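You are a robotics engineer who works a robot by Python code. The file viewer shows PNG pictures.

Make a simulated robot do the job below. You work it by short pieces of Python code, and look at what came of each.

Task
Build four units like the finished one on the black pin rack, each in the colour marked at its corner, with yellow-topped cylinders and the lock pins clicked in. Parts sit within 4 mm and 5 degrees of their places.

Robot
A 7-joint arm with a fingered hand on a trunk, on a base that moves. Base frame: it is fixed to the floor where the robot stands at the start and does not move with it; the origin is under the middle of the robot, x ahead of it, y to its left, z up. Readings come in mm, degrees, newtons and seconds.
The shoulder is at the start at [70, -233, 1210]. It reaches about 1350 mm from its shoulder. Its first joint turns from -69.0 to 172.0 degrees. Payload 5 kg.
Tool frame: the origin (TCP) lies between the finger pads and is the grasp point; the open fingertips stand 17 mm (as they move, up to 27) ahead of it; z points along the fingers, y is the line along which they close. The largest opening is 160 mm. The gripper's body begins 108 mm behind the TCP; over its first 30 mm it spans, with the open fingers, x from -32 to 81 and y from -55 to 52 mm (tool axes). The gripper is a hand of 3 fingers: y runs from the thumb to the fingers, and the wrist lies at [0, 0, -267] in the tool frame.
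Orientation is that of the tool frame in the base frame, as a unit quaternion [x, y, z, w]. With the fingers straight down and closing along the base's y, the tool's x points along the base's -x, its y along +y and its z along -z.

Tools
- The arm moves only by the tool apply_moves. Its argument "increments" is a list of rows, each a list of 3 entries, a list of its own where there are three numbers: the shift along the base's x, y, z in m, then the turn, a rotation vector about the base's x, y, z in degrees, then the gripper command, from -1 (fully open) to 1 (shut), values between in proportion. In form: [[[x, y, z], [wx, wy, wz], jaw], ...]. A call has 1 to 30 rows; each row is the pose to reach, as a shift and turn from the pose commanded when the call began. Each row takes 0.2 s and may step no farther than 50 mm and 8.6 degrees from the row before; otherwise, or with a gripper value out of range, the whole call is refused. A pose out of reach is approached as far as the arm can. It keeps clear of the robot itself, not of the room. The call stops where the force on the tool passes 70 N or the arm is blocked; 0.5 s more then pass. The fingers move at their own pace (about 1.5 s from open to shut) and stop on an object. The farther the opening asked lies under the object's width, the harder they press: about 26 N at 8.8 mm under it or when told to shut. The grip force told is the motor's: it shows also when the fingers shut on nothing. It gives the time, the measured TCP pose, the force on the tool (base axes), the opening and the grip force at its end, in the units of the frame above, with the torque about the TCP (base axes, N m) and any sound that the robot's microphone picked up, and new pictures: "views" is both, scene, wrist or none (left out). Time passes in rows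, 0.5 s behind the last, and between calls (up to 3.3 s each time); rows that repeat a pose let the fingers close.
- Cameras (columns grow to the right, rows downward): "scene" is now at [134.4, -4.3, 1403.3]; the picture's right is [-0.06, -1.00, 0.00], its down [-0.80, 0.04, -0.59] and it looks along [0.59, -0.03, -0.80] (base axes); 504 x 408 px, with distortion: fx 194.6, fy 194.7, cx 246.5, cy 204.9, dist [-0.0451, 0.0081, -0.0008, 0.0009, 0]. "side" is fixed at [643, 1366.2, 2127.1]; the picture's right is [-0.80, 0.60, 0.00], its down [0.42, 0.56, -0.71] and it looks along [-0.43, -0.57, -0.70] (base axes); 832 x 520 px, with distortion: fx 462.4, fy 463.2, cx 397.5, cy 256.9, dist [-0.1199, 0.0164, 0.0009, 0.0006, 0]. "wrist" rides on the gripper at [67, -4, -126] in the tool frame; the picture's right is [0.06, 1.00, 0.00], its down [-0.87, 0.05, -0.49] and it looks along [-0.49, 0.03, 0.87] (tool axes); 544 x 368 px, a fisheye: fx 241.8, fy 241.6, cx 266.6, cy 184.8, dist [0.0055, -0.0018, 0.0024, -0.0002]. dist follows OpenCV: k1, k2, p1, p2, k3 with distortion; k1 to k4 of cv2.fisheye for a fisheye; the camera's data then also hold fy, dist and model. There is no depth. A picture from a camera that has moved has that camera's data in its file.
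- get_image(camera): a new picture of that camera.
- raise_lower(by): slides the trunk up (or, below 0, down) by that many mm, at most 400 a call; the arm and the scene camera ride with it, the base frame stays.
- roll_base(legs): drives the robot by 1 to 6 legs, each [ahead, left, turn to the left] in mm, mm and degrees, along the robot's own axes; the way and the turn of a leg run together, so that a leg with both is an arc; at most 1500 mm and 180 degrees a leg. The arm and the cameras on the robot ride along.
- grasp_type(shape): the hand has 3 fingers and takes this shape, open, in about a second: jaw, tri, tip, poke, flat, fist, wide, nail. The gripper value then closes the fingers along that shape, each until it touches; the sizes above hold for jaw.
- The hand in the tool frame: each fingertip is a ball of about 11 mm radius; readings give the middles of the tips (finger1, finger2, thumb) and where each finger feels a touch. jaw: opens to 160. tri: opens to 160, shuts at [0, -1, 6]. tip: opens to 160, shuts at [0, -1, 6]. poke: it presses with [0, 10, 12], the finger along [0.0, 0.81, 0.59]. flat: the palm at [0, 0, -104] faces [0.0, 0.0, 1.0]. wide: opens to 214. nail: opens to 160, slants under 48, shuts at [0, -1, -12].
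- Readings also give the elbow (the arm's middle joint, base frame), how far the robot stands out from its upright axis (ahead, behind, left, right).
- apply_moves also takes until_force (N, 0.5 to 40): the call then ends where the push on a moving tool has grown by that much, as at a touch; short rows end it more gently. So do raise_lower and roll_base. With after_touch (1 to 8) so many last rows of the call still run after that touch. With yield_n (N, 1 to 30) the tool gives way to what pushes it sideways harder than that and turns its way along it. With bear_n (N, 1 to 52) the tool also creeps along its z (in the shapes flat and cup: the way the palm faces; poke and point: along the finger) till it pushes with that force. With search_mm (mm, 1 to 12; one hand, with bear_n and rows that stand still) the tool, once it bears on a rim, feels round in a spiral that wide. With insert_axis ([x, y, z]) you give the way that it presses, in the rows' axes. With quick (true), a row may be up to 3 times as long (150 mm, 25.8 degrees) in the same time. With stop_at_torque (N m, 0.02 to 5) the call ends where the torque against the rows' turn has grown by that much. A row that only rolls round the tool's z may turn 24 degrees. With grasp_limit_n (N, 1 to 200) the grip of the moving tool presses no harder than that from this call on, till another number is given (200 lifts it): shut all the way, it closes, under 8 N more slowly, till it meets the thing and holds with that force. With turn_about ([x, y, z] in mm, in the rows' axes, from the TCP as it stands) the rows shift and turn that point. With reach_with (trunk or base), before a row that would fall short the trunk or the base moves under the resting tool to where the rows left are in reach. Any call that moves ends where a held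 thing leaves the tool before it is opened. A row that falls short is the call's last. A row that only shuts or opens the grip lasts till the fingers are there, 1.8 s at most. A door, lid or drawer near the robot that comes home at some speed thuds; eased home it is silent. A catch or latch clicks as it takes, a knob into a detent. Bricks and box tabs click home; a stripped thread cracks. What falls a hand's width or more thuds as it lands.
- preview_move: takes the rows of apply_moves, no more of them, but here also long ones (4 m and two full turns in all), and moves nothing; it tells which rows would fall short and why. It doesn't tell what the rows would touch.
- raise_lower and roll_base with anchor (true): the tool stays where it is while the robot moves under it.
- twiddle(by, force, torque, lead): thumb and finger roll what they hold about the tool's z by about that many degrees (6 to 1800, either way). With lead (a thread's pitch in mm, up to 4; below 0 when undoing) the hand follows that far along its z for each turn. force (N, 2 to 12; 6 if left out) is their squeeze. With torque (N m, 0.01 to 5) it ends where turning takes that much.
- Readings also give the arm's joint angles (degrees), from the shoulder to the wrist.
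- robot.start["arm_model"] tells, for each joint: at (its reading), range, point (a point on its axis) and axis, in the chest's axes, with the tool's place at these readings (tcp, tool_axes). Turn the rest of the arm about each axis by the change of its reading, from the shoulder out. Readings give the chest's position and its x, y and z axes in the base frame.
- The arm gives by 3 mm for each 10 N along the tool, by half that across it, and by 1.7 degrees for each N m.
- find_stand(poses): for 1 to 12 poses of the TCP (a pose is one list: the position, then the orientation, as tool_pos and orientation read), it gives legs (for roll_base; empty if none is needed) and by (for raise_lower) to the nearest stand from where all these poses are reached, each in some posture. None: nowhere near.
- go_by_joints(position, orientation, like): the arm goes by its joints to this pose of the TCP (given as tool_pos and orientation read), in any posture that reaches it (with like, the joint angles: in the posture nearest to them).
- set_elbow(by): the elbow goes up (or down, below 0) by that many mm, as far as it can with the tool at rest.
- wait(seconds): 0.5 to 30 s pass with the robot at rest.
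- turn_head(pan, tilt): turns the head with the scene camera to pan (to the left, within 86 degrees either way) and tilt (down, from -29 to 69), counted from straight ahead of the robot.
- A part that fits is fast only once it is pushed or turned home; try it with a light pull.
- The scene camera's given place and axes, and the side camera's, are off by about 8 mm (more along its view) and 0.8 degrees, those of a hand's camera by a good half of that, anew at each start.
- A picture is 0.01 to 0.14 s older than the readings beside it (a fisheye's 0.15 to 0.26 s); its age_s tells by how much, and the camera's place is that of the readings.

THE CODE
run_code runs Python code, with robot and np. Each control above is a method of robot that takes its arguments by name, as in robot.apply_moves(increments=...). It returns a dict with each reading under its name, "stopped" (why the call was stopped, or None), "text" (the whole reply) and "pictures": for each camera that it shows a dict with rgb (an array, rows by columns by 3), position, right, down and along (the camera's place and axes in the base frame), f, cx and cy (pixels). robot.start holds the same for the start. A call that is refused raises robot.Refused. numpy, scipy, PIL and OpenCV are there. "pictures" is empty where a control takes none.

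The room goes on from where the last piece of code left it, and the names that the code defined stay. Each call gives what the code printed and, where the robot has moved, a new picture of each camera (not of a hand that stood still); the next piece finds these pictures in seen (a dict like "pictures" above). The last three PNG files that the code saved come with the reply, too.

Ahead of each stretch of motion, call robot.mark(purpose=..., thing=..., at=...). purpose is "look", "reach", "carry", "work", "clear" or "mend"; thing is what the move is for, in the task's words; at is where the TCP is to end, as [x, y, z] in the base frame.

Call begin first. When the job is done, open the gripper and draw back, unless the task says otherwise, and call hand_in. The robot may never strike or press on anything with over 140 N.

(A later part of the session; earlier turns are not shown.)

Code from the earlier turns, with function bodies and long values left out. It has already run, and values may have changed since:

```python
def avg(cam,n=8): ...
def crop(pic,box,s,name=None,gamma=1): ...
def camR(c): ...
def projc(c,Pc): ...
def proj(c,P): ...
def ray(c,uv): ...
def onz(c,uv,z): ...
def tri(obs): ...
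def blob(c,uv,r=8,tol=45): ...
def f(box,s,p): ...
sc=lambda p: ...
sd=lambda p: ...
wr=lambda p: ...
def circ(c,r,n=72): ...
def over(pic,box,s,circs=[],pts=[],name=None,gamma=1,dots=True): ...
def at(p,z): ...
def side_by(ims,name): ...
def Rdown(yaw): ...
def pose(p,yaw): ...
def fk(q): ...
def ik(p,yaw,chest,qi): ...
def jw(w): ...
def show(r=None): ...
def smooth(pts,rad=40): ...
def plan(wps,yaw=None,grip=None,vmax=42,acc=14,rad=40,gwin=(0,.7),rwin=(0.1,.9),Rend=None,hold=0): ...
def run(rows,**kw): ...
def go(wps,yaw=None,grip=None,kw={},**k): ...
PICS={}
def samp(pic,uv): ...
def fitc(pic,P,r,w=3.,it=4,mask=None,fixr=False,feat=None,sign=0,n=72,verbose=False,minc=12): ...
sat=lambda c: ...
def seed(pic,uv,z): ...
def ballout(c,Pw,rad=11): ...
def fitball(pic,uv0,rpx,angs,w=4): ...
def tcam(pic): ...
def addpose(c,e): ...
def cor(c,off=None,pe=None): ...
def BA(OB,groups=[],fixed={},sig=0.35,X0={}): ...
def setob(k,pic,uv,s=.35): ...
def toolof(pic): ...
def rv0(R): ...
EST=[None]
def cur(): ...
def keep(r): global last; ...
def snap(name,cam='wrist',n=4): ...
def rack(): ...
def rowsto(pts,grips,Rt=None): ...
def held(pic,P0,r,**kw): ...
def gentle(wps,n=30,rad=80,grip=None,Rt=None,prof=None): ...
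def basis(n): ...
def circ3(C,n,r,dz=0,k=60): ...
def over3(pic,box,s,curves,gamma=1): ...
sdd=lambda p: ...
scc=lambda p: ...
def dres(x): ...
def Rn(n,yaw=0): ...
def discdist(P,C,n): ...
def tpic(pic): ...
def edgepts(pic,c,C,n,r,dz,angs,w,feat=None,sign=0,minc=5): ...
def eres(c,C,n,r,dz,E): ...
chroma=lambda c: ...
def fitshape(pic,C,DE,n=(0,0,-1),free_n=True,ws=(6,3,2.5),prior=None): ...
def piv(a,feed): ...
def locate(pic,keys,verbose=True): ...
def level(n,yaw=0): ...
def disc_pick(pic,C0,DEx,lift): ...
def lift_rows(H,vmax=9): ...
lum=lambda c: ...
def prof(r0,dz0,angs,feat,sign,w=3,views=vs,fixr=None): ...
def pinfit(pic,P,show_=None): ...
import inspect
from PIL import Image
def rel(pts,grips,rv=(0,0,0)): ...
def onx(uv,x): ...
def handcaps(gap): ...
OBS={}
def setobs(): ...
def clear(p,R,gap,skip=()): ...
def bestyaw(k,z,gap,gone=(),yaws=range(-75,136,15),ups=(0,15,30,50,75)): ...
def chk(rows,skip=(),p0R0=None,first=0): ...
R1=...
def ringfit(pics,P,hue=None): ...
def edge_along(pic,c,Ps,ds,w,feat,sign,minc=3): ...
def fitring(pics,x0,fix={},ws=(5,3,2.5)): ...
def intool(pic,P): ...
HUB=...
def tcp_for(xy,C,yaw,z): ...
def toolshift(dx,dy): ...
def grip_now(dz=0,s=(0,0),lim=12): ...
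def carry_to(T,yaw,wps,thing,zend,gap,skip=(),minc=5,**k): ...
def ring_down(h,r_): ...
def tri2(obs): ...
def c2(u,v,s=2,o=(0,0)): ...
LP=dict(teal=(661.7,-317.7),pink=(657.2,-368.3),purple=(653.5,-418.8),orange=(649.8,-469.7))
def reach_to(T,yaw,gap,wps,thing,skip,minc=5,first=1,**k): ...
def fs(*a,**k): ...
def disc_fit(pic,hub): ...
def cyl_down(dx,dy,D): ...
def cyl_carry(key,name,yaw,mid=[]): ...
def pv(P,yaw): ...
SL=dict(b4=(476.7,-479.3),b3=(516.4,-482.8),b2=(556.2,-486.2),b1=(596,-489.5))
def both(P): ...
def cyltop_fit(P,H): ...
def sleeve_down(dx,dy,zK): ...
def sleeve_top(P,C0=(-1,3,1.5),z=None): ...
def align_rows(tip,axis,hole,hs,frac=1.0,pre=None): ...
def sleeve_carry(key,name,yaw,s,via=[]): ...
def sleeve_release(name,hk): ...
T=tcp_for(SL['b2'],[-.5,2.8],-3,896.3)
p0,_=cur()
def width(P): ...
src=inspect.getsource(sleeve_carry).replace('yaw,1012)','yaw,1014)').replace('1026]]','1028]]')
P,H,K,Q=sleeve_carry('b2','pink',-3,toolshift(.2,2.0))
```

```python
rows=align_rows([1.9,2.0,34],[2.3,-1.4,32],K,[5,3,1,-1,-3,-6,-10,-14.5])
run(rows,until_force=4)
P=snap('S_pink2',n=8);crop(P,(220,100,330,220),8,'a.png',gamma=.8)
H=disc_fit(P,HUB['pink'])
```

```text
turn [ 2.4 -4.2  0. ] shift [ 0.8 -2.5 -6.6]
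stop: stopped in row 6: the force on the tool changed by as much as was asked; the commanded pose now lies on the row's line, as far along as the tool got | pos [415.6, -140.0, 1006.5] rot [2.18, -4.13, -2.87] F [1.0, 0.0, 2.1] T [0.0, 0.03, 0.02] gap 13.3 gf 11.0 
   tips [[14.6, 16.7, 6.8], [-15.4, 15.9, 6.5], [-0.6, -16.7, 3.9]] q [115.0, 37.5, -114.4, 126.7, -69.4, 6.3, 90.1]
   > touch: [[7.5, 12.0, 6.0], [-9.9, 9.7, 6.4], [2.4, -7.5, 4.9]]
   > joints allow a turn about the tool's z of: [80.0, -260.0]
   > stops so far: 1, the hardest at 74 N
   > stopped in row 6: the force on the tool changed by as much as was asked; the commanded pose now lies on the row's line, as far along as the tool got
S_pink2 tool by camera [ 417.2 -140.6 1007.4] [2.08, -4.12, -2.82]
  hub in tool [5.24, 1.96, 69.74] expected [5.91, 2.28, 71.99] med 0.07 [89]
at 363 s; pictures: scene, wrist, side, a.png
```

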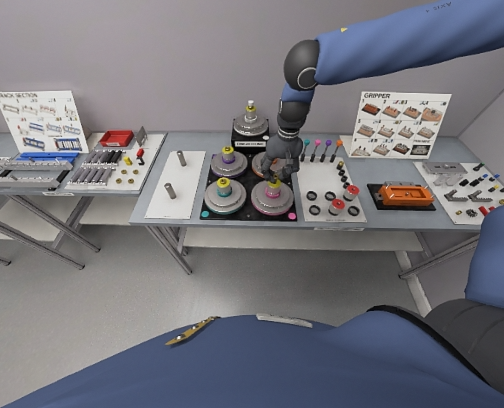

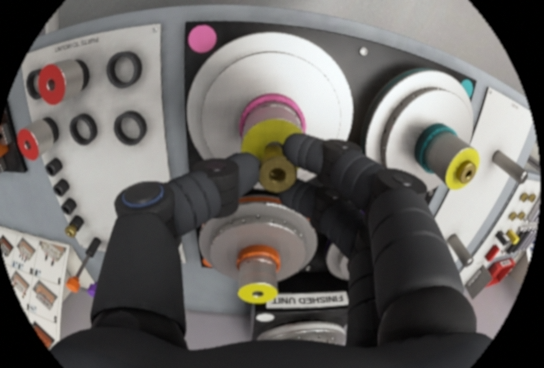

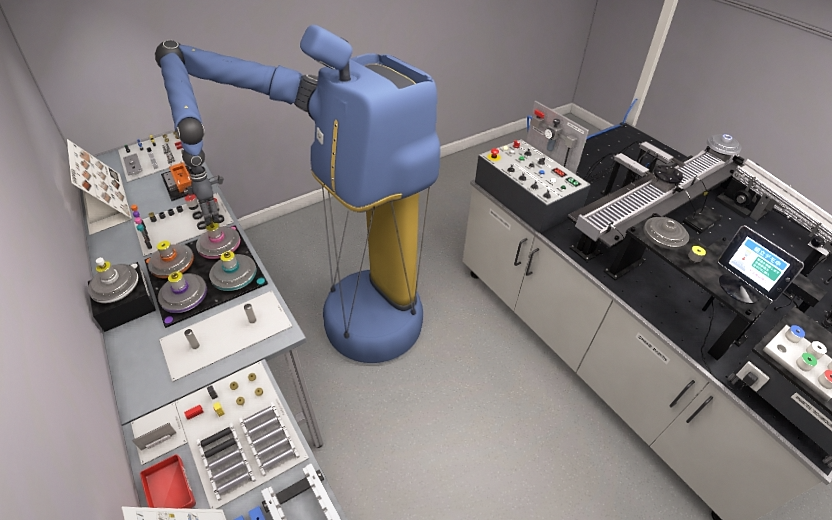

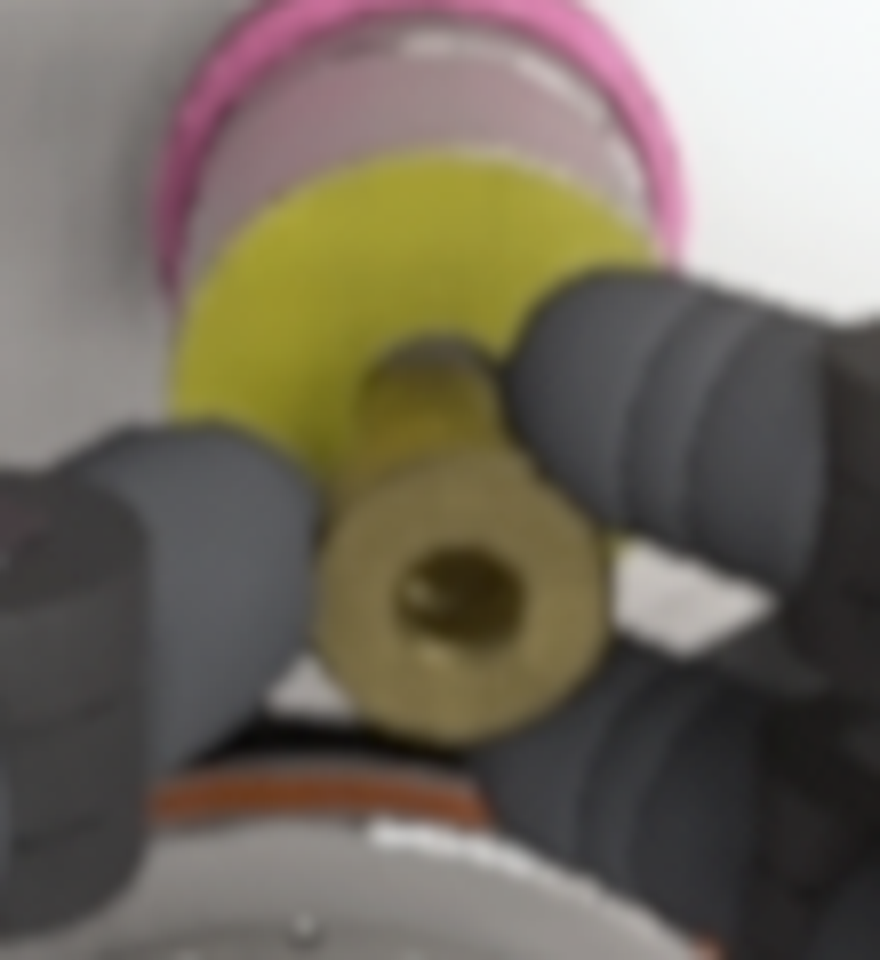

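```python
P=snap('S_pink2',n=16);p,R=toolof(P);n=R.inv().apply([0,0,1.]);n=n/-n[2]
K,_=fs(P,H+n*36.3,[['out',24.05,0,np.arange(-104,61,4.),sat,-1]],n=n,free_n=False,ws=(4,3,2.5),prior=(H[2]-36.3,2))
Q=sleeve_top(P);t=tpic(P)
a=over(t,(250,125,305,200),14,circs=[(Q,4.4),(Q,11.6),(Q+[0,0,8],11.6),(Q+[0,0,32],6.2),(K,7.3)],gamma=.8);b=crop(P,(250,125,305,200),14,gamma=.8)
im=Image.new('RGB',(a.width*2,a.height));im.paste(a,(0,0));im.paste(b,(a.width,0));im.save('b.png')
```

```text
S_pink2 tool by camera [ 417.2 -140.6 1007.4] [2.08, -4.12, -2.82]
  C [2.17, 2.68, 33.44] tilt [-4.08, 2.18] med 0.06 [28]
  sleeve top [-0.57, 3.79, 1.49] 0.34 [40, 28]
at 363 s; pictures: b.png
```

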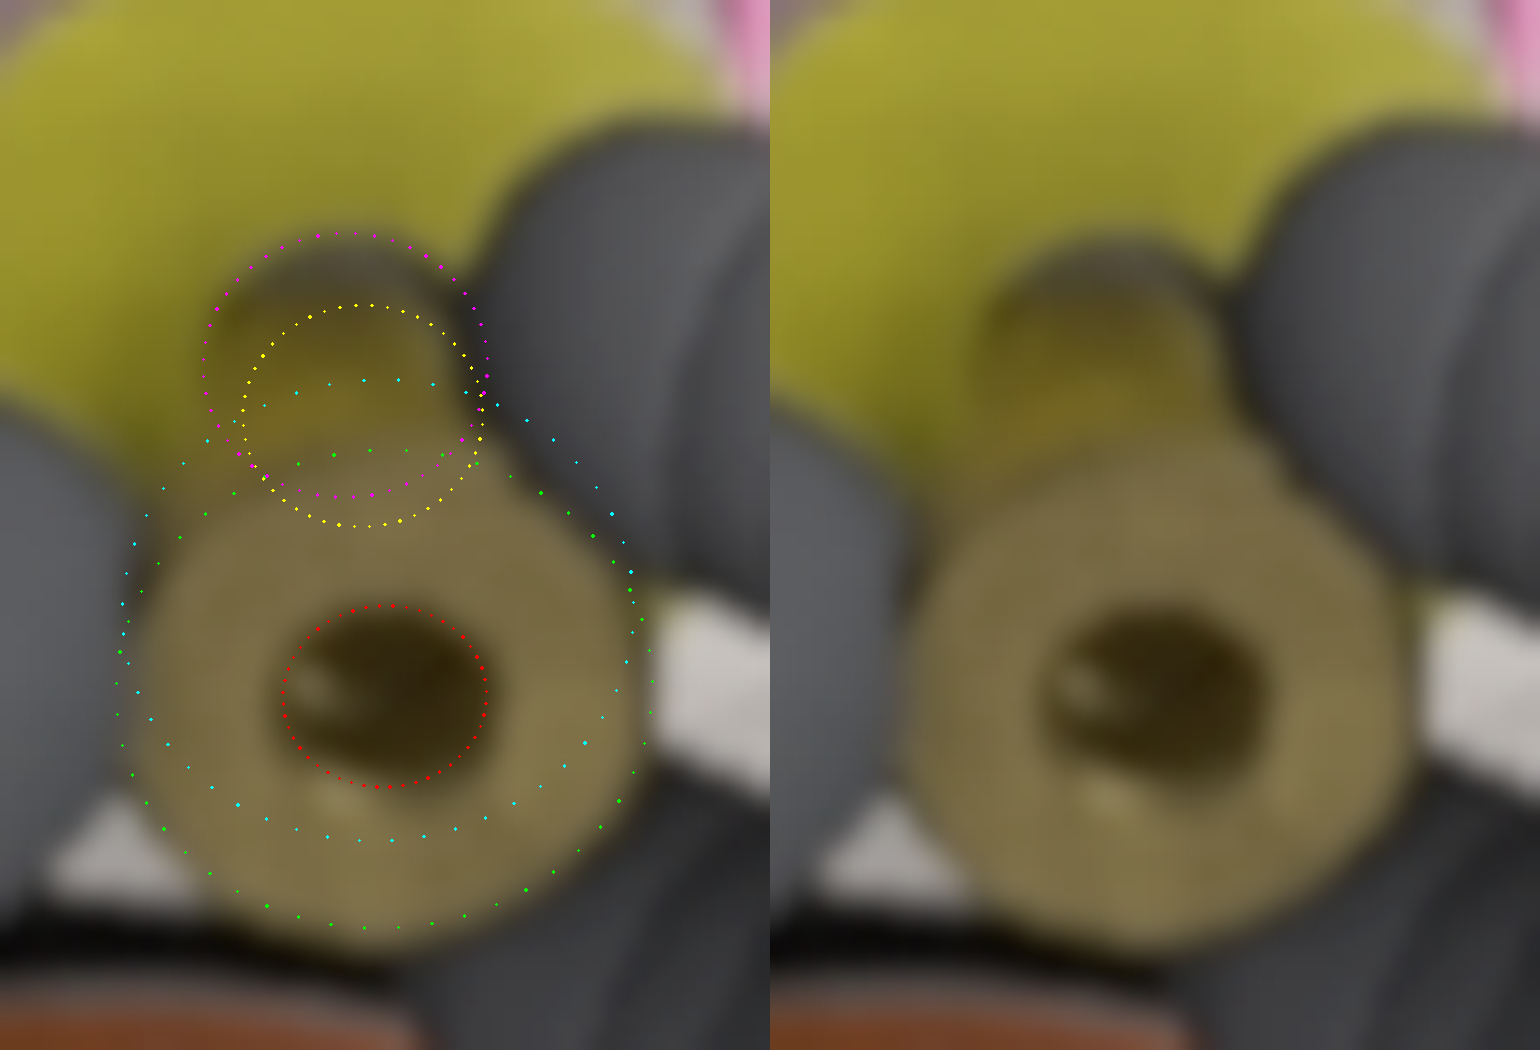

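```python
robot.mark(purpose='mend',thing='brass sleeve',at=[415,-139,993])
s=toolshift(1.5,.7)
run(rel([[0,0,2],s+[0,0,2],s+[0,0,0],s+[0,0,-2],s+[0,0,-5],s+[0,0,-9],s+[0,0,-13.5]],1),until_force=4)
P=snap('S_pink3',n=8);crop(P,(220,100,330,220),8,'a.png',gamma=.8)
H=disc_fit(P,HUB['pink'])
```

```text
stop: stopped in row 7: the force on the tool changed by as much as was asked; the commanded pose now lies on the row's line, as far along as the tool got | pos [414.4, -139.6, 999.3] rot [2.18, -4.01, -2.87] F [0.2, -0.3, -0.5] T [-0.01, 0.02, 0.0] gap 13.5 gf 11.8 
   tips [[15.3, 15.8, 6.0], [-14.7, 16.0, 5.2], [-0.6, -16.7, 3.9]] q [114.2, 37.4, -114.3, 126.8, -69.5, 5.6, 90.3]
   > touch: [[9.0, 10.6, 5.1], [-9.7, 10.1, 4.9], [0.6, -6.3, 4.8]]
   > joints allow a turn about the tool's z of: [80.0, -260.0]
   > stops so far: 1, the hardest at 74 N
   > stopped in row 7: the force on the tool changed by as much as was asked; the commanded pose now lies on the row's line, as far along as the tool got
S_pink3 tool by camera [ 414.7 -139.1  999.9] [2.09, -4.09, -2.81]
  hub in tool [3.4, 1.41, 63.05] expected [2.71, 1.23, 64.71] med 0.09 [89]
at 365 s; pictures: scene, wrist, side, a.png
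```

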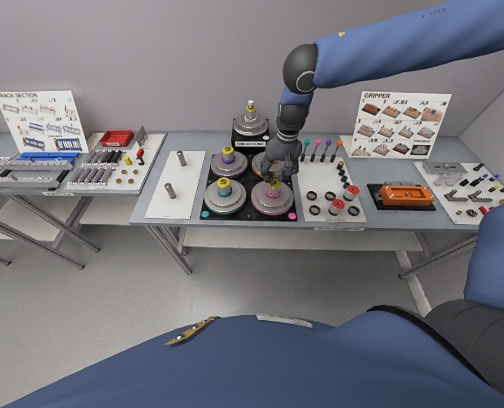

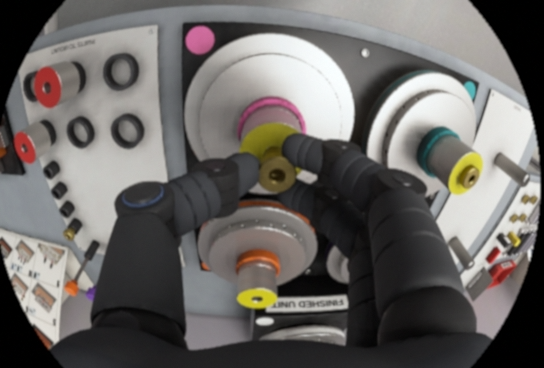

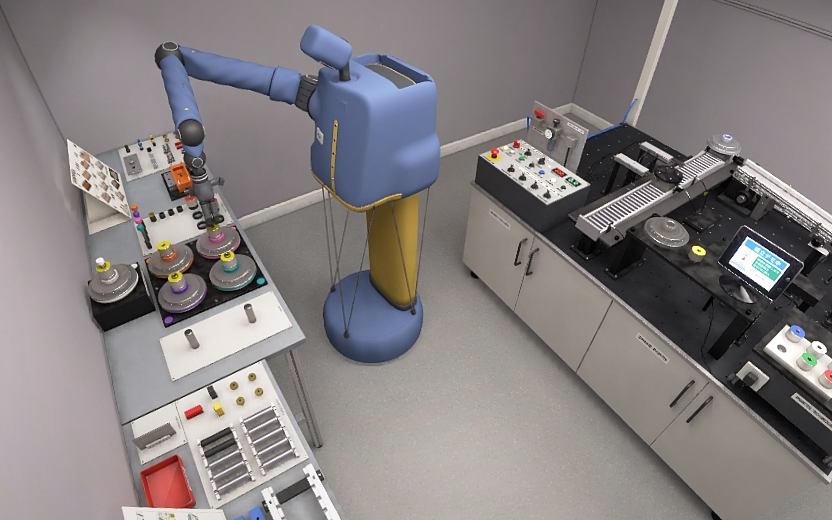

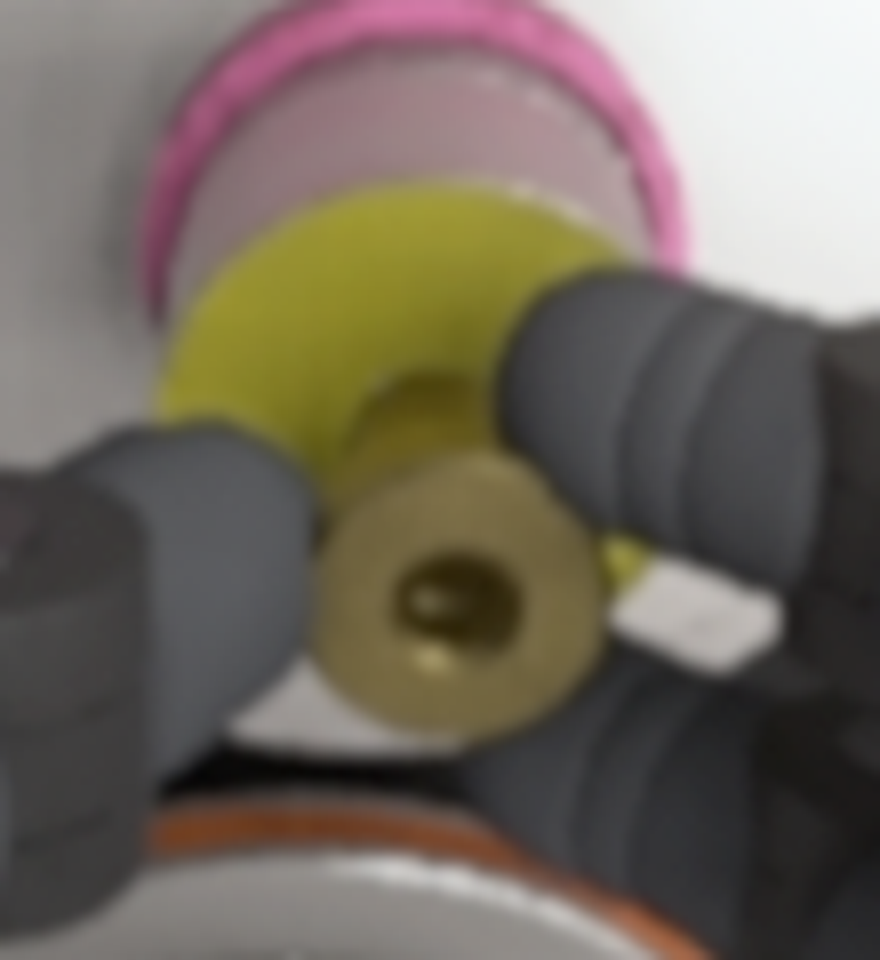

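```python
run(rel([[0,0,-2],[0,0,-4.5],[0,0,-7]],1),until_force=7)
P=snap('S_pink4');H=disc_fit(P,HUB['pink'])
assert H[2]<62
P,H,K=sleeve_release('pink','hK')
```

```text
stop: None | pos [416.1, -138.9, 993.0] rot [2.18, -4.01, -2.87] F [0.8, 0.0, 1.0] T [-0.01, 0.04, 0.01] gap 13.5 gf 12.4 
   tips [[15.3, 15.8, 6.0], [-14.7, 16.0, 5.2], [-0.6, -16.7, 3.9]] q [113.6, 37.4, -114.5, 126.7, -69.3, 5.0, 90.1]
   > touch: [[8.7, 10.3, 5.6], [-9.7, 9.6, 5.3], [0.6, -6.5, 5.5]]
   > joints allow a turn about the tool's z of: [80.0, -260.0]
   > stops so far: 1, the hardest at 74 N
S_pink4 tool by camera [ 414.6 -138.5  992. ] [2.18, -4.14, -2.93]
  hub in tool [3.17, 0.99, 58.77] expected [2.1, 0.81, 56.79] med 0.07 [89]
stop: None | pos [415.7, -138.9, 992.5] rot [2.18, -4.01, -2.87] F [0.0, 0.4, -0.2] T [-0.02, -0.01, -0.01] gap 37.9 gf 0.0 
   tips [[15.1, 28.9, 5.9], [-14.4, 28.6, 6.6], [0.7, -31.3, 4.6]] q [113.6, 37.4, -114.5, 126.7, -69.3, 4.9, 90.1]
   > mean force: [0.39, 0.18, 0.53]
   > joints allow a turn about the tool's z of: [80.0, -260.0]
   > stops so far: 1, the hardest at 74 N
SR_pink tool by camera [ 414.3 -138.5  991.6] [2.18, -4.16, -2.92]
  hub in tool [2.75, 1.91, 56.57] expected [1.84, 0.84, 56.34] med 0.11 [89]
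  C [0.63, 2.12, 22.44] tilt [-4.12, 2.29] med 0.12 [65]
at 367 s; pictures: scene, wrist, side, b.png
```

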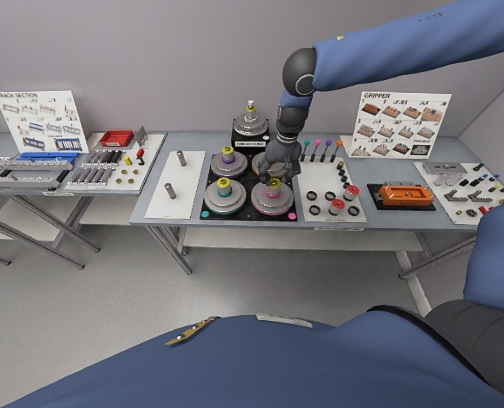

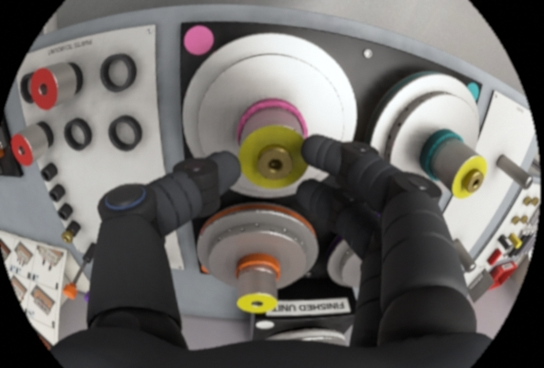

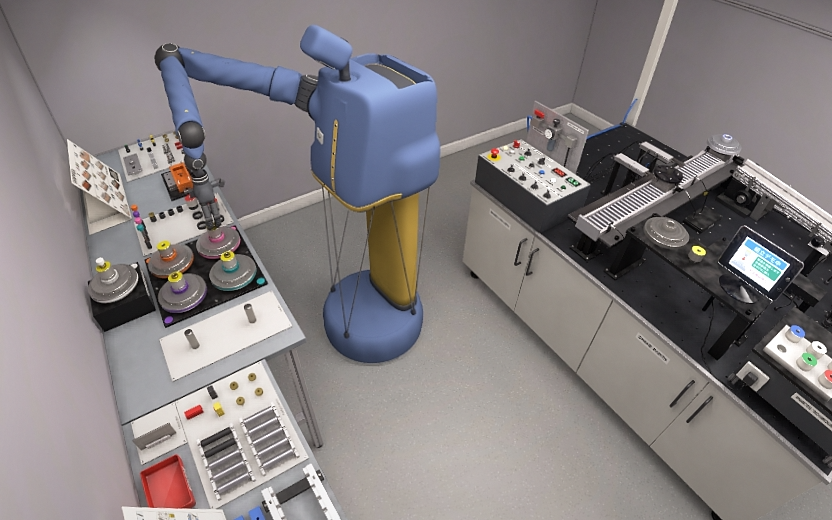

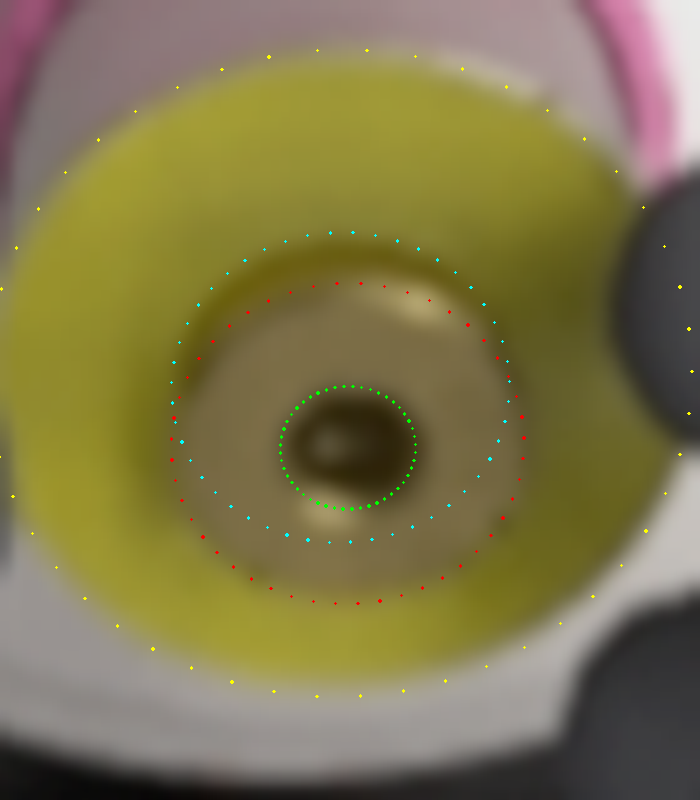

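```python
print(onz(cor(PICS['SB3']),[(273.3,225.5)],894.5))
SL['b1']=(597.2,-489.2);OBS['b1']=[(*SL['b1'],11.8,855,896)]
T=tcp_for(SL['b1'],[-.3,3.0],-3,896.8)
p0,_=cur()
reach_to(T,-3,36,[[p0[0],p0[1],1030],[T[0]-25,T[1]+50,1005],[T[0],T[1],950]],'brass sleeve',['b1'],rwin=(.1,.8),gwin=(.2,.7),rad=25,acc=9,hold=2,minc=5,first=1)
P=snap('SB4',n=8);crop(P,(220,110,330,220),8,'a.png')
print(width(P))
```

```text
[ 597.2 -488.   894.5]
19 (13.0, 'lpur', 14)
stop: None | pos [594.3, -493.1, 896.0] rot [0.0, 0.11, -2.86] F [0.5, -0.2, -0.2] T [0.03, -0.03, 0.02] gap 36.6 gf 0.0 
   tips [[14.8, 28.0, 6.6], [-14.4, 28.6, 6.6], [-0.8, -30.2, 4.9]] q [109.4, 51.4, -127.8, 89.8, -67.7, 11.7, 40.0]
   > mean force: [0.17, 0.16, -0.11]
   > joints allow a turn about the tool's z of: [130.0, -210.0]
   > stops so far: 1, the hardest at 74 N
SB4 tool by camera [ 595.  -492.1  896.6] [0.05, 0.2, -2.86]
  sleeve top [-3.15, 3.44, 5.15] 0.12 [40, 28]
(array([-3.2,  3.4,  5.2]), np.float64(11.81430575859824))
at 371 s; pictures: scene, wrist, side, a.png
```

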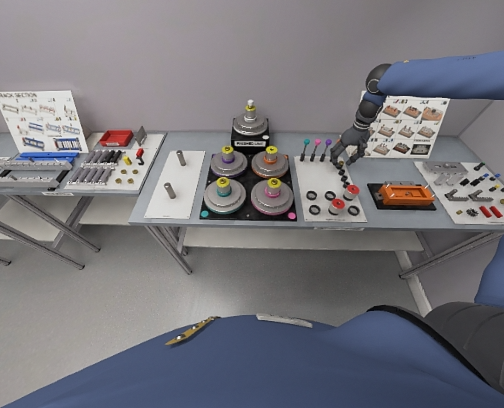

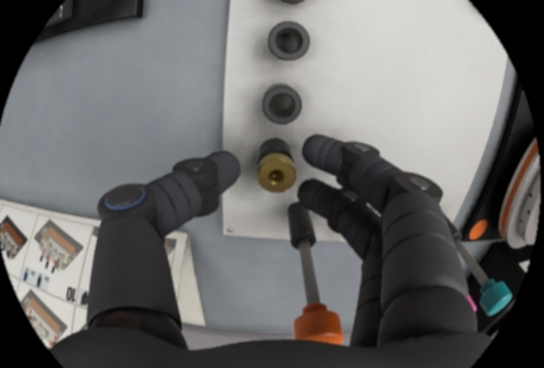

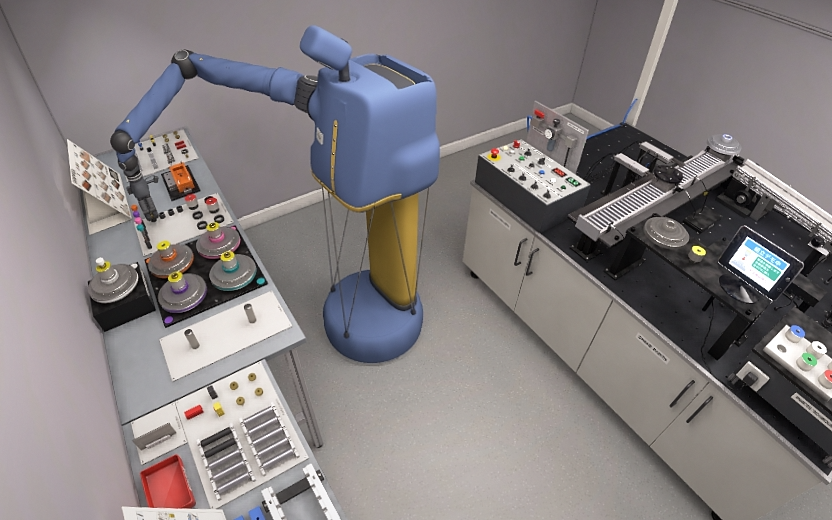

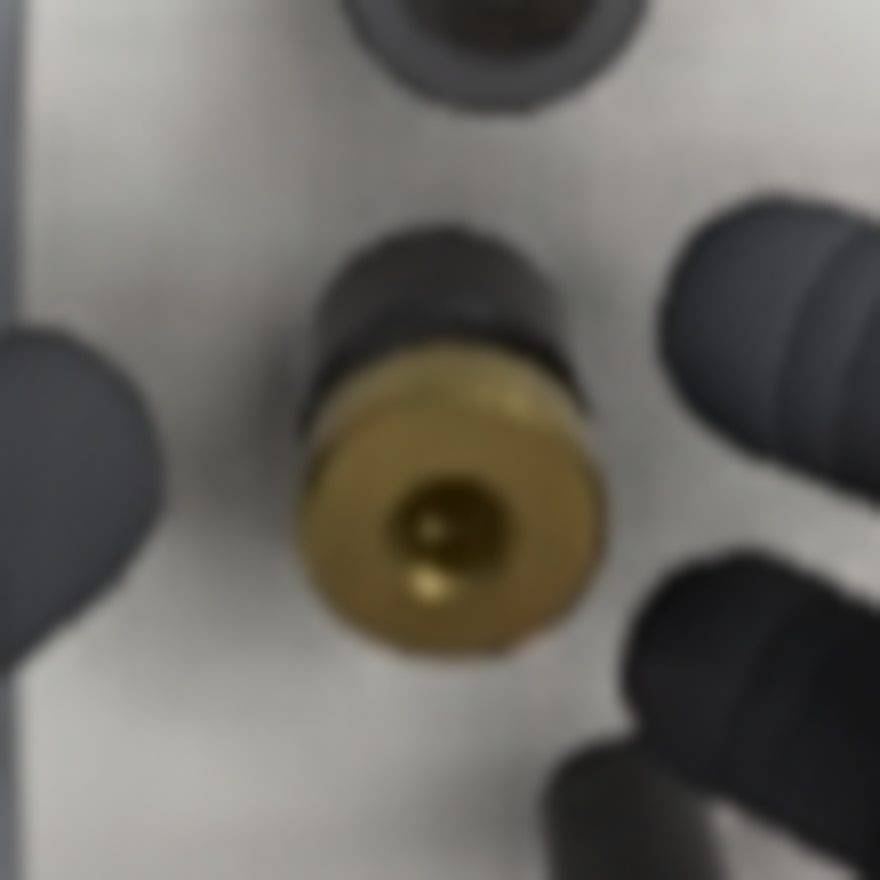

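```python
src=src.replace('yaw,1014)','yaw,1020)').replace('1032]]','1036]]');exec(src)
P,H,K,Q=sleeve_carry('b1','orange',5,toolshift(-1.2,.3),via=[[592,-330,1032]])
```

```text
stop: None | pos [595.5, -493.1, 896.8] rot [0.0, 0.11, -2.86] F [0.6, 1.3, 0.7] T [0.02, 0.02, -0.01] gap 30.6 gf 0.0 
   tips [[15.4, 26.1, 5.9], [-15.1, 26.3, 6.1], [0.4, -25.2, 5.4]] q [109.4, 51.3, -127.7, 89.6, -67.7, 11.8, 39.9]
   > joints allow a turn about the tool's z of: [130.0, -210.0]
   > stops so far: 1, the hardest at 74 N
stop: None | pos [595.6, -493.0, 897.1] rot [0.0, 0.11, -2.86] F [-0.1, 0.3, -0.2] T [0.02, -0.02, 0.03] gap 14.1 gf 11.6 
   tips [[14.7, 17.1, 5.6], [-15.9, 17.4, 6.4], [0.3, -16.0, 4.1]] q [109.4, 51.3, -127.7, 89.6, -67.7, 11.8, 39.9]
   > mean force: [0.02, -0.12, 0.0]
   > touch: [[9.1, 13.0, 5.9], [-10.7, 12.5, 6.1], [0.9, -7.0, 4.2]]
   > joints allow a turn about the tool's z of: [130.0, -210.0]
   > stops so far: 1, the hardest at 74 N
19 (6.2, 'b1', 0)
stop: None | pos [611.7, -152.8, 1022.6] rot [-0.11, -0.34, 5.04] F [0.3, -0.3, -0.3] T [0.0, -0.02, -0.01] gap 12.9 gf 8.4 
   tips [[14.7, 17.1, 5.6], [-15.9, 17.4, 6.4], [0.0, -17.4, 4.6]] q [114.2, 28.1, -119.5, 95.6, -70.4, 18.8, 60.7]
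   > mean force: [0.25, 0.19, -0.72]
   > touch: [[7.8, 11.8, 5.6], [-9.6, 11.9, 5.7], [1.3, -7.5, 4.8]]
   > joints allow a turn about the tool's z of: [110.0, -240.0]
   > stops so far: 1, the hardest at 74 N
S_orange tool by camera [ 612.3 -153.3 1022.7] [-0.04, -0.28, 5.0]
  hub in tool [2.45, 1.84, 85.27] expected [2.3, 2.6, 87.41] med 0.08 [89]
  cyl top [1.73, 1.0, 48.48] [np.float64(0.15), np.float64(0.08)]
  sleeve top [-0.43, 3.96, 1.53] 0.32 [40, 28]
at 378 s; pictures: scene, wrist, side, a.png, b.png
```

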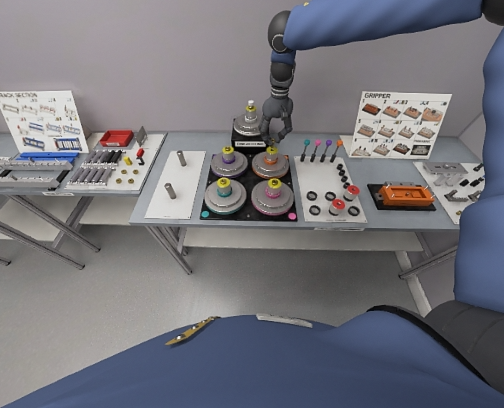

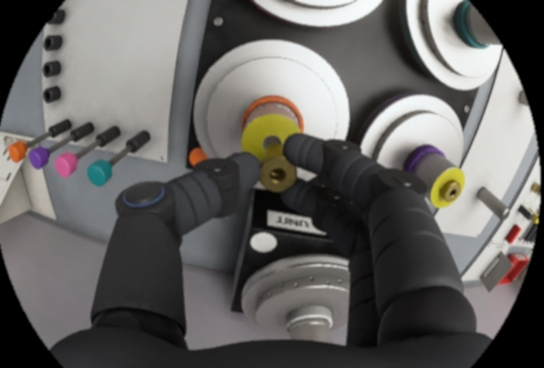

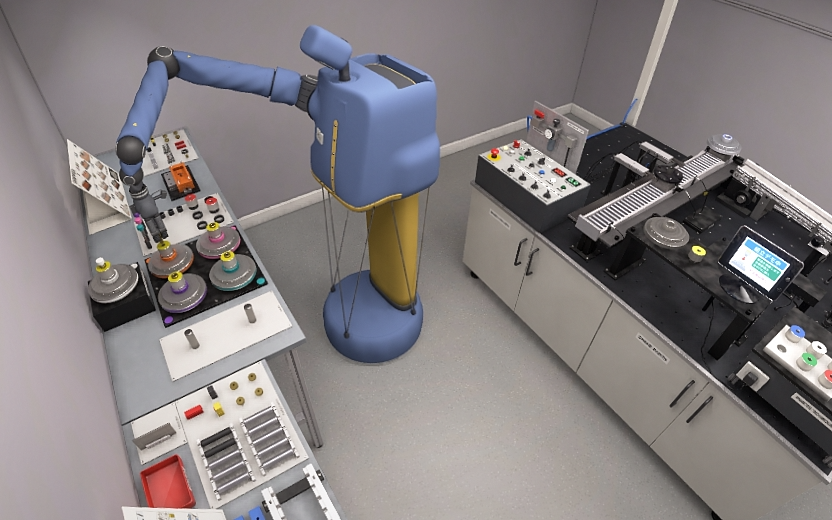

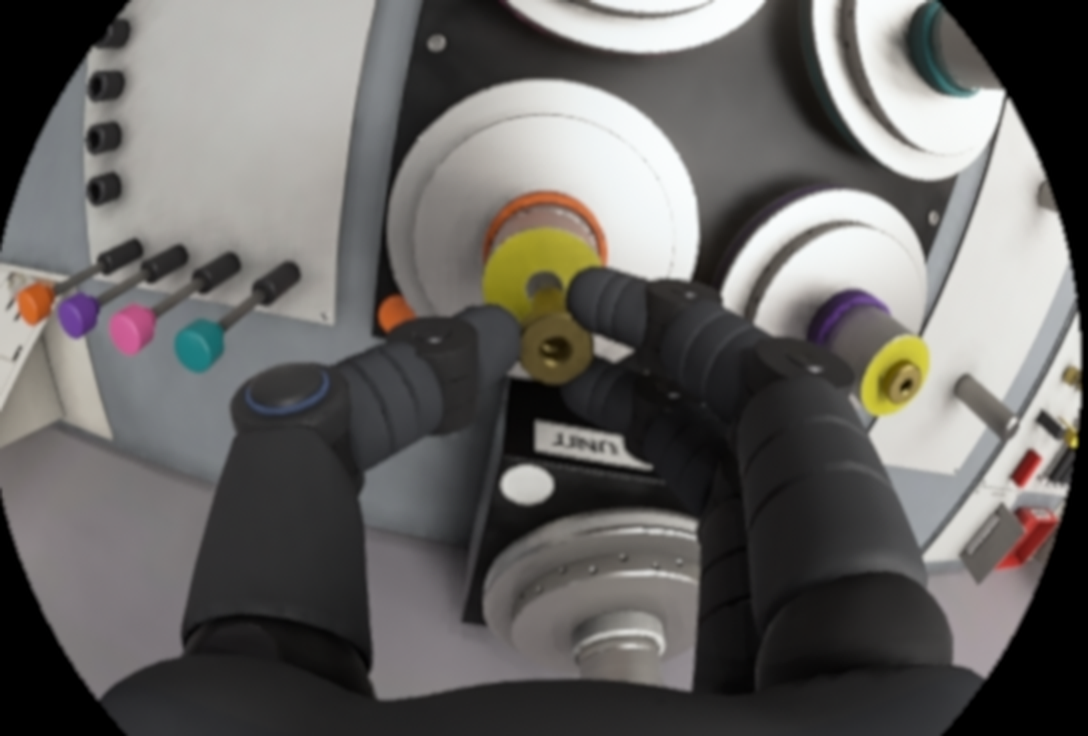

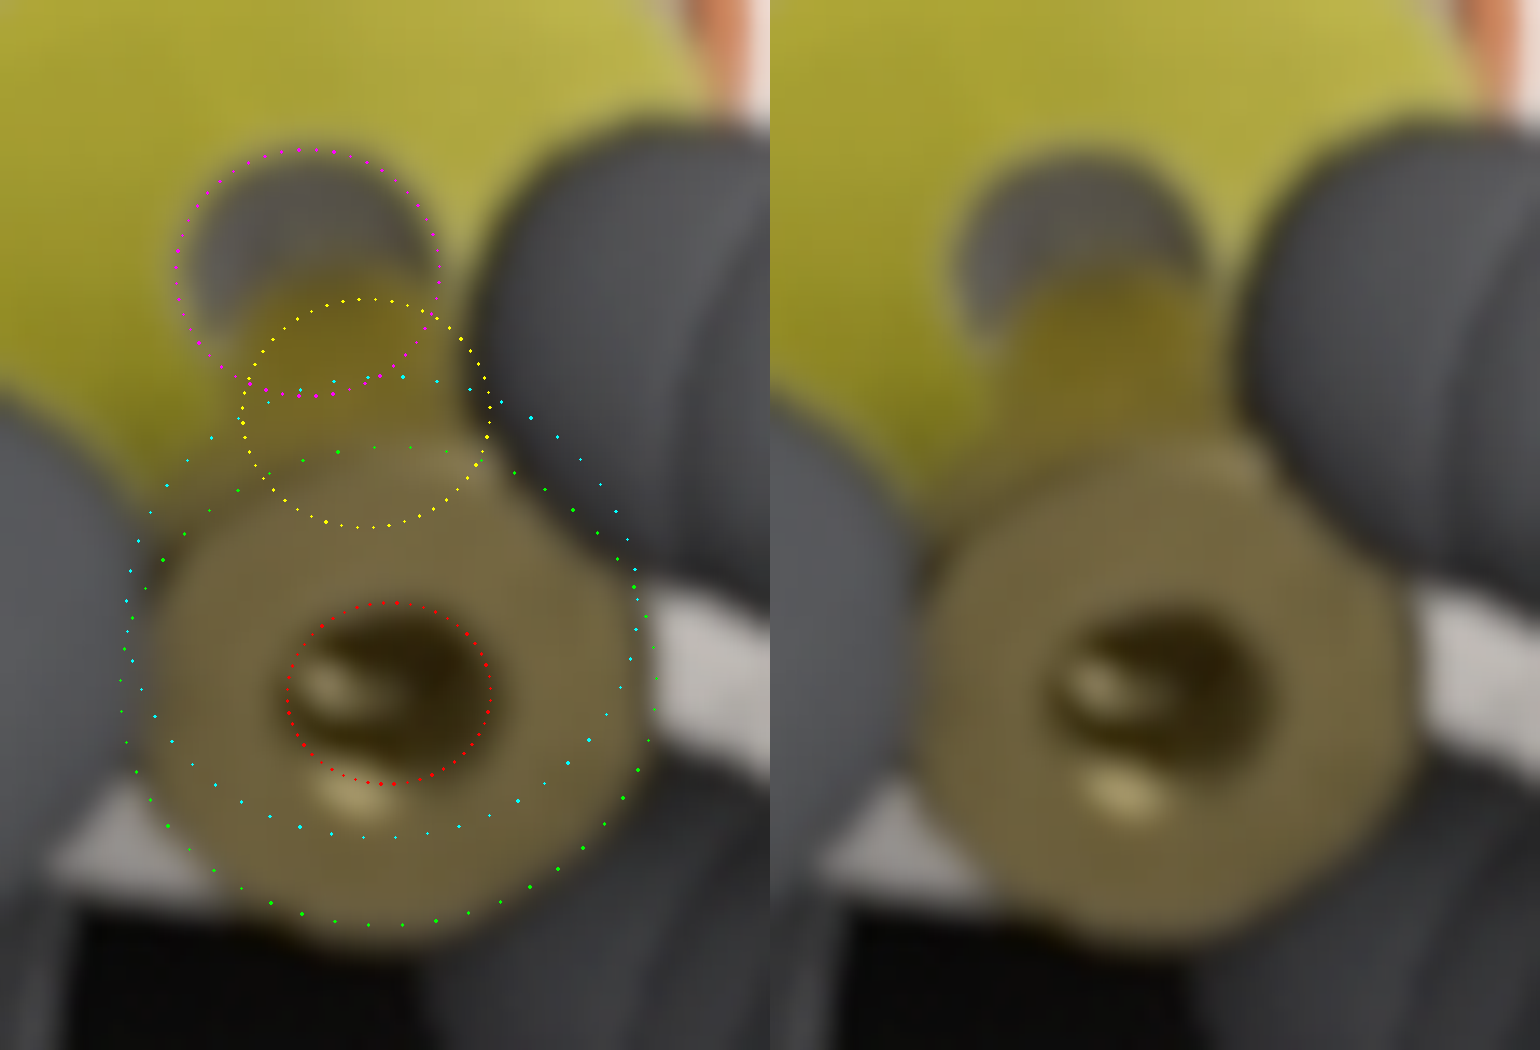

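```python
rows=align_rows([.85,2.75,34],[1.6,-1.0,32],K,[11,6.5,3,1,-1,-3,-6,-10,-14.5])
run(rows,until_force=5)
P=snap('S_ora2',n=8);crop(P,(220,100,330,220),8,'a.png',gamma=.8)
H=disc_fit(P,HUB['orange'])
if H[2]<62: P,H,K=sleeve_release('orange','hO')
```

```text
turn [ 2.1 -2.4  0. ] shift [ -2.1  -3.  -14.6]
stop: None | pos [610.0, -157.0, 992.1] rot [2.06, -2.75, 5.16] F [0.7, 1.8, 0.2] T [0.04, 0.01, 0.01] gap 13.1 gf 8.7 
   tips [[14.7, 17.1, 5.6], [-15.9, 17.4, 6.4], [0.6, -16.6, 3.6]] q [112.6, 30.5, -120.0, 98.2, -66.3, 14.8, 61.7]
   > touch: [[8.0, 12.6, 5.5], [-10.2, 11.5, 5.9], [2.6, -7.4, 4.7]]
   > joints allow a turn about the tool's z of: [110.0, -240.0]
   > stops so far: 1, the hardest at 74 N
S_ora2 tool by camera [ 609.6 -157.4  991.8] [2.19, -2.71, 4.92]
  hub in tool [2.62, 3.68, 57.84] expected [1.65, 4.26, 56.7] med 0.07 [89]
stop: None | pos [610.0, -157.5, 992.3] rot [1.95, -2.64, 5.04] F [0.2, -0.4, 0.3] T [0.0, -0.01, -0.01] gap 36.8 gf 0.0 
   tips [[14.5, 28.6, 5.9], [-14.9, 30.0, 7.3], [-0.3, -31.3, 4.9]] q [112.6, 30.5, -120.0, 98.2, -66.4, 14.7, 61.7]
   > mean force: [0.23, 0.83, 0.24]
   > joints allow a turn about the tool's z of: [110.0, -240.0]
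   > stops so far: 1, the hardest at 74 N
SR_orange tool by camera [ 609.6 -157.8  992. ] [2.13, -2.75, 4.92]
  hub in tool [2.56, 4.4, 55.71] expected [1.65, 4.75, 56.86] med 0.09 [89]
  C [0.22, 4.28, 22.51] tilt [-2.84, 2.01] med 0.12 [65]
at 381 s; pictures: scene, wrist, side, a.png, b.png
```

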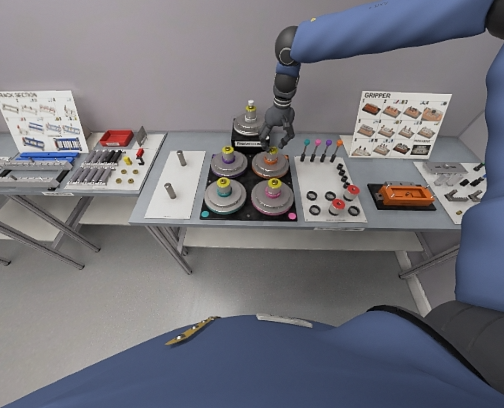

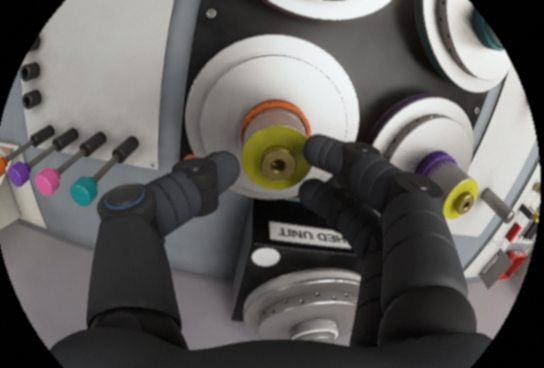

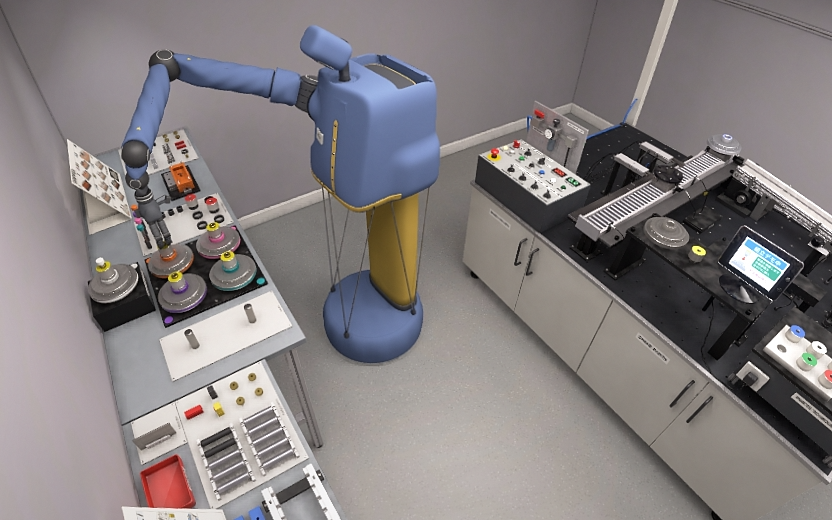

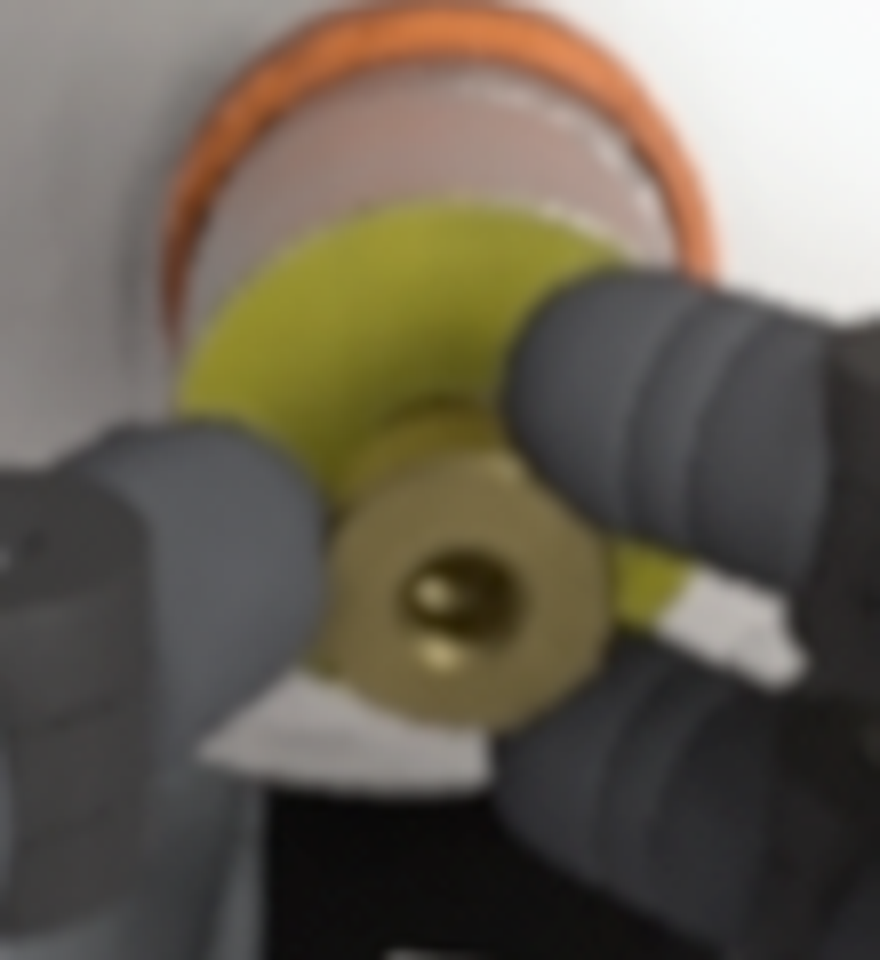

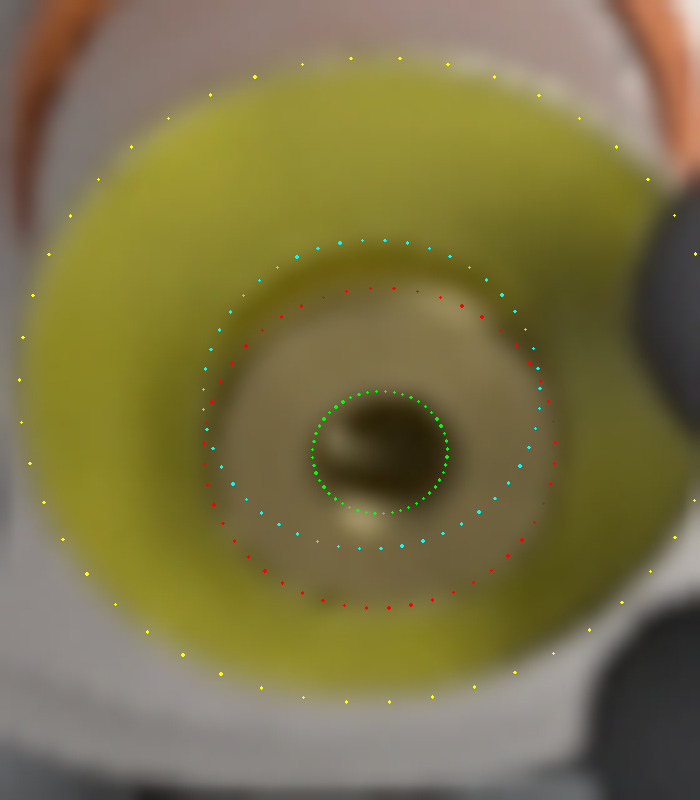

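```python
So=PICS['S_orange'];Yo=PICS['Y_orange']
crop(So,(0,115,160,195),8,'a.png');crop(Yo,(20,0,150,100),8,'b.png')
Pp=np.array([*LP['pink'],972.5])
over(R1,(240,205,300,345),7,circs=[(Pp,12),(Pp-[0,0,16],12),(Pp-[0,0,23],6),(Pp-[0,0,23],3.5),(Pp-[0,0,79.5],3.5),(Pp-[0,0,79.5],8.3),(Pp-[0,0,116],8.3)],name='c.png')
for k in ['lteal','lpink','lpur','lora']:
    gone=['lteal','lpink','lpur','lora'][:['lteal','lpink','lpur','lora'].index(k)]
    print(k,[(t[0],t[1]) for t in bestyaw(k,971,38,gone,yaws=range(-70,71,10))])
pv([[610,-157,1030],[661,-318,1030],[661,-318,971],[661,-318,1125],[433,58,1125],[433,58,1000]],[5,-45,-45,-45,-45,-45])
pv([[610,-157,1030],[650,-470,1030],[650,-470,971],[650,-470,1125],[417,-135,1125],[417,-135,1000]],[5,-45,-45,-45,-45,-45])
```

```text
lteal [(-70, 22.8), (-60, 17.5), (-50, 11.6), (-40, 5.6), (-30, 0.0), (-20, -4.7), (-10, -7.4), (0, -7.4), (10, -4.6), (20, 0.1), (30, 5.7), (40, 11.7), (50, 17.6), (60, 22.9), (70, 27.9)]
lpink [(-70, 23.1), (-60, 17.9), (-50, 12.0), (-40, 6.0), (-30, 0.4), (-20, -4.4), (-10, -7.5), (0, -7.7), (10, -5.1), (20, -0.5), (30, 5.1), (40, 11.0), (50, 17.0), (60, 22.3), (70, 27.3)]
lpur [(-70, 23.4), (-60, 18.2), (-50, 12.3), (-40, 6.3), (-30, 0.7), (-20, -4.1), (-10, -7.1), (0, -7.3), (10, -4.7), (20, -0.2), (30, 5.4), (40, 11.3), (50, 17.2), (60, 22.6), (70, 27.7)]
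lora [(-70, 76.7), (-60, 76.8), (-50, 77.3), (-40, 78.2), (-30, 79.4), (-20, 81.0), (-10, 82.9), (0, 85.0), (10, 86.4), (20, 84.0), (30, 81.7), (40, 79.8), (50, 78.2), (60, 77.1), (70, 76.5)]
every row is in reach
fingertips at the last pose, as now bent (base frame): [[443.0, 90.0, 994.0], [465.0, 70.0, 993.0], [411.0, 37.0, 996.0]]
every row is in reach
fingertips at the last pose, as now bent (base frame): [[427.0, -103.0, 994.0], [449.0, -123.0, 993.0], [395.0, -156.0, 996.0]]
at 381 s; pictures: scene, wrist, side, a.png, b.png, c.png
```

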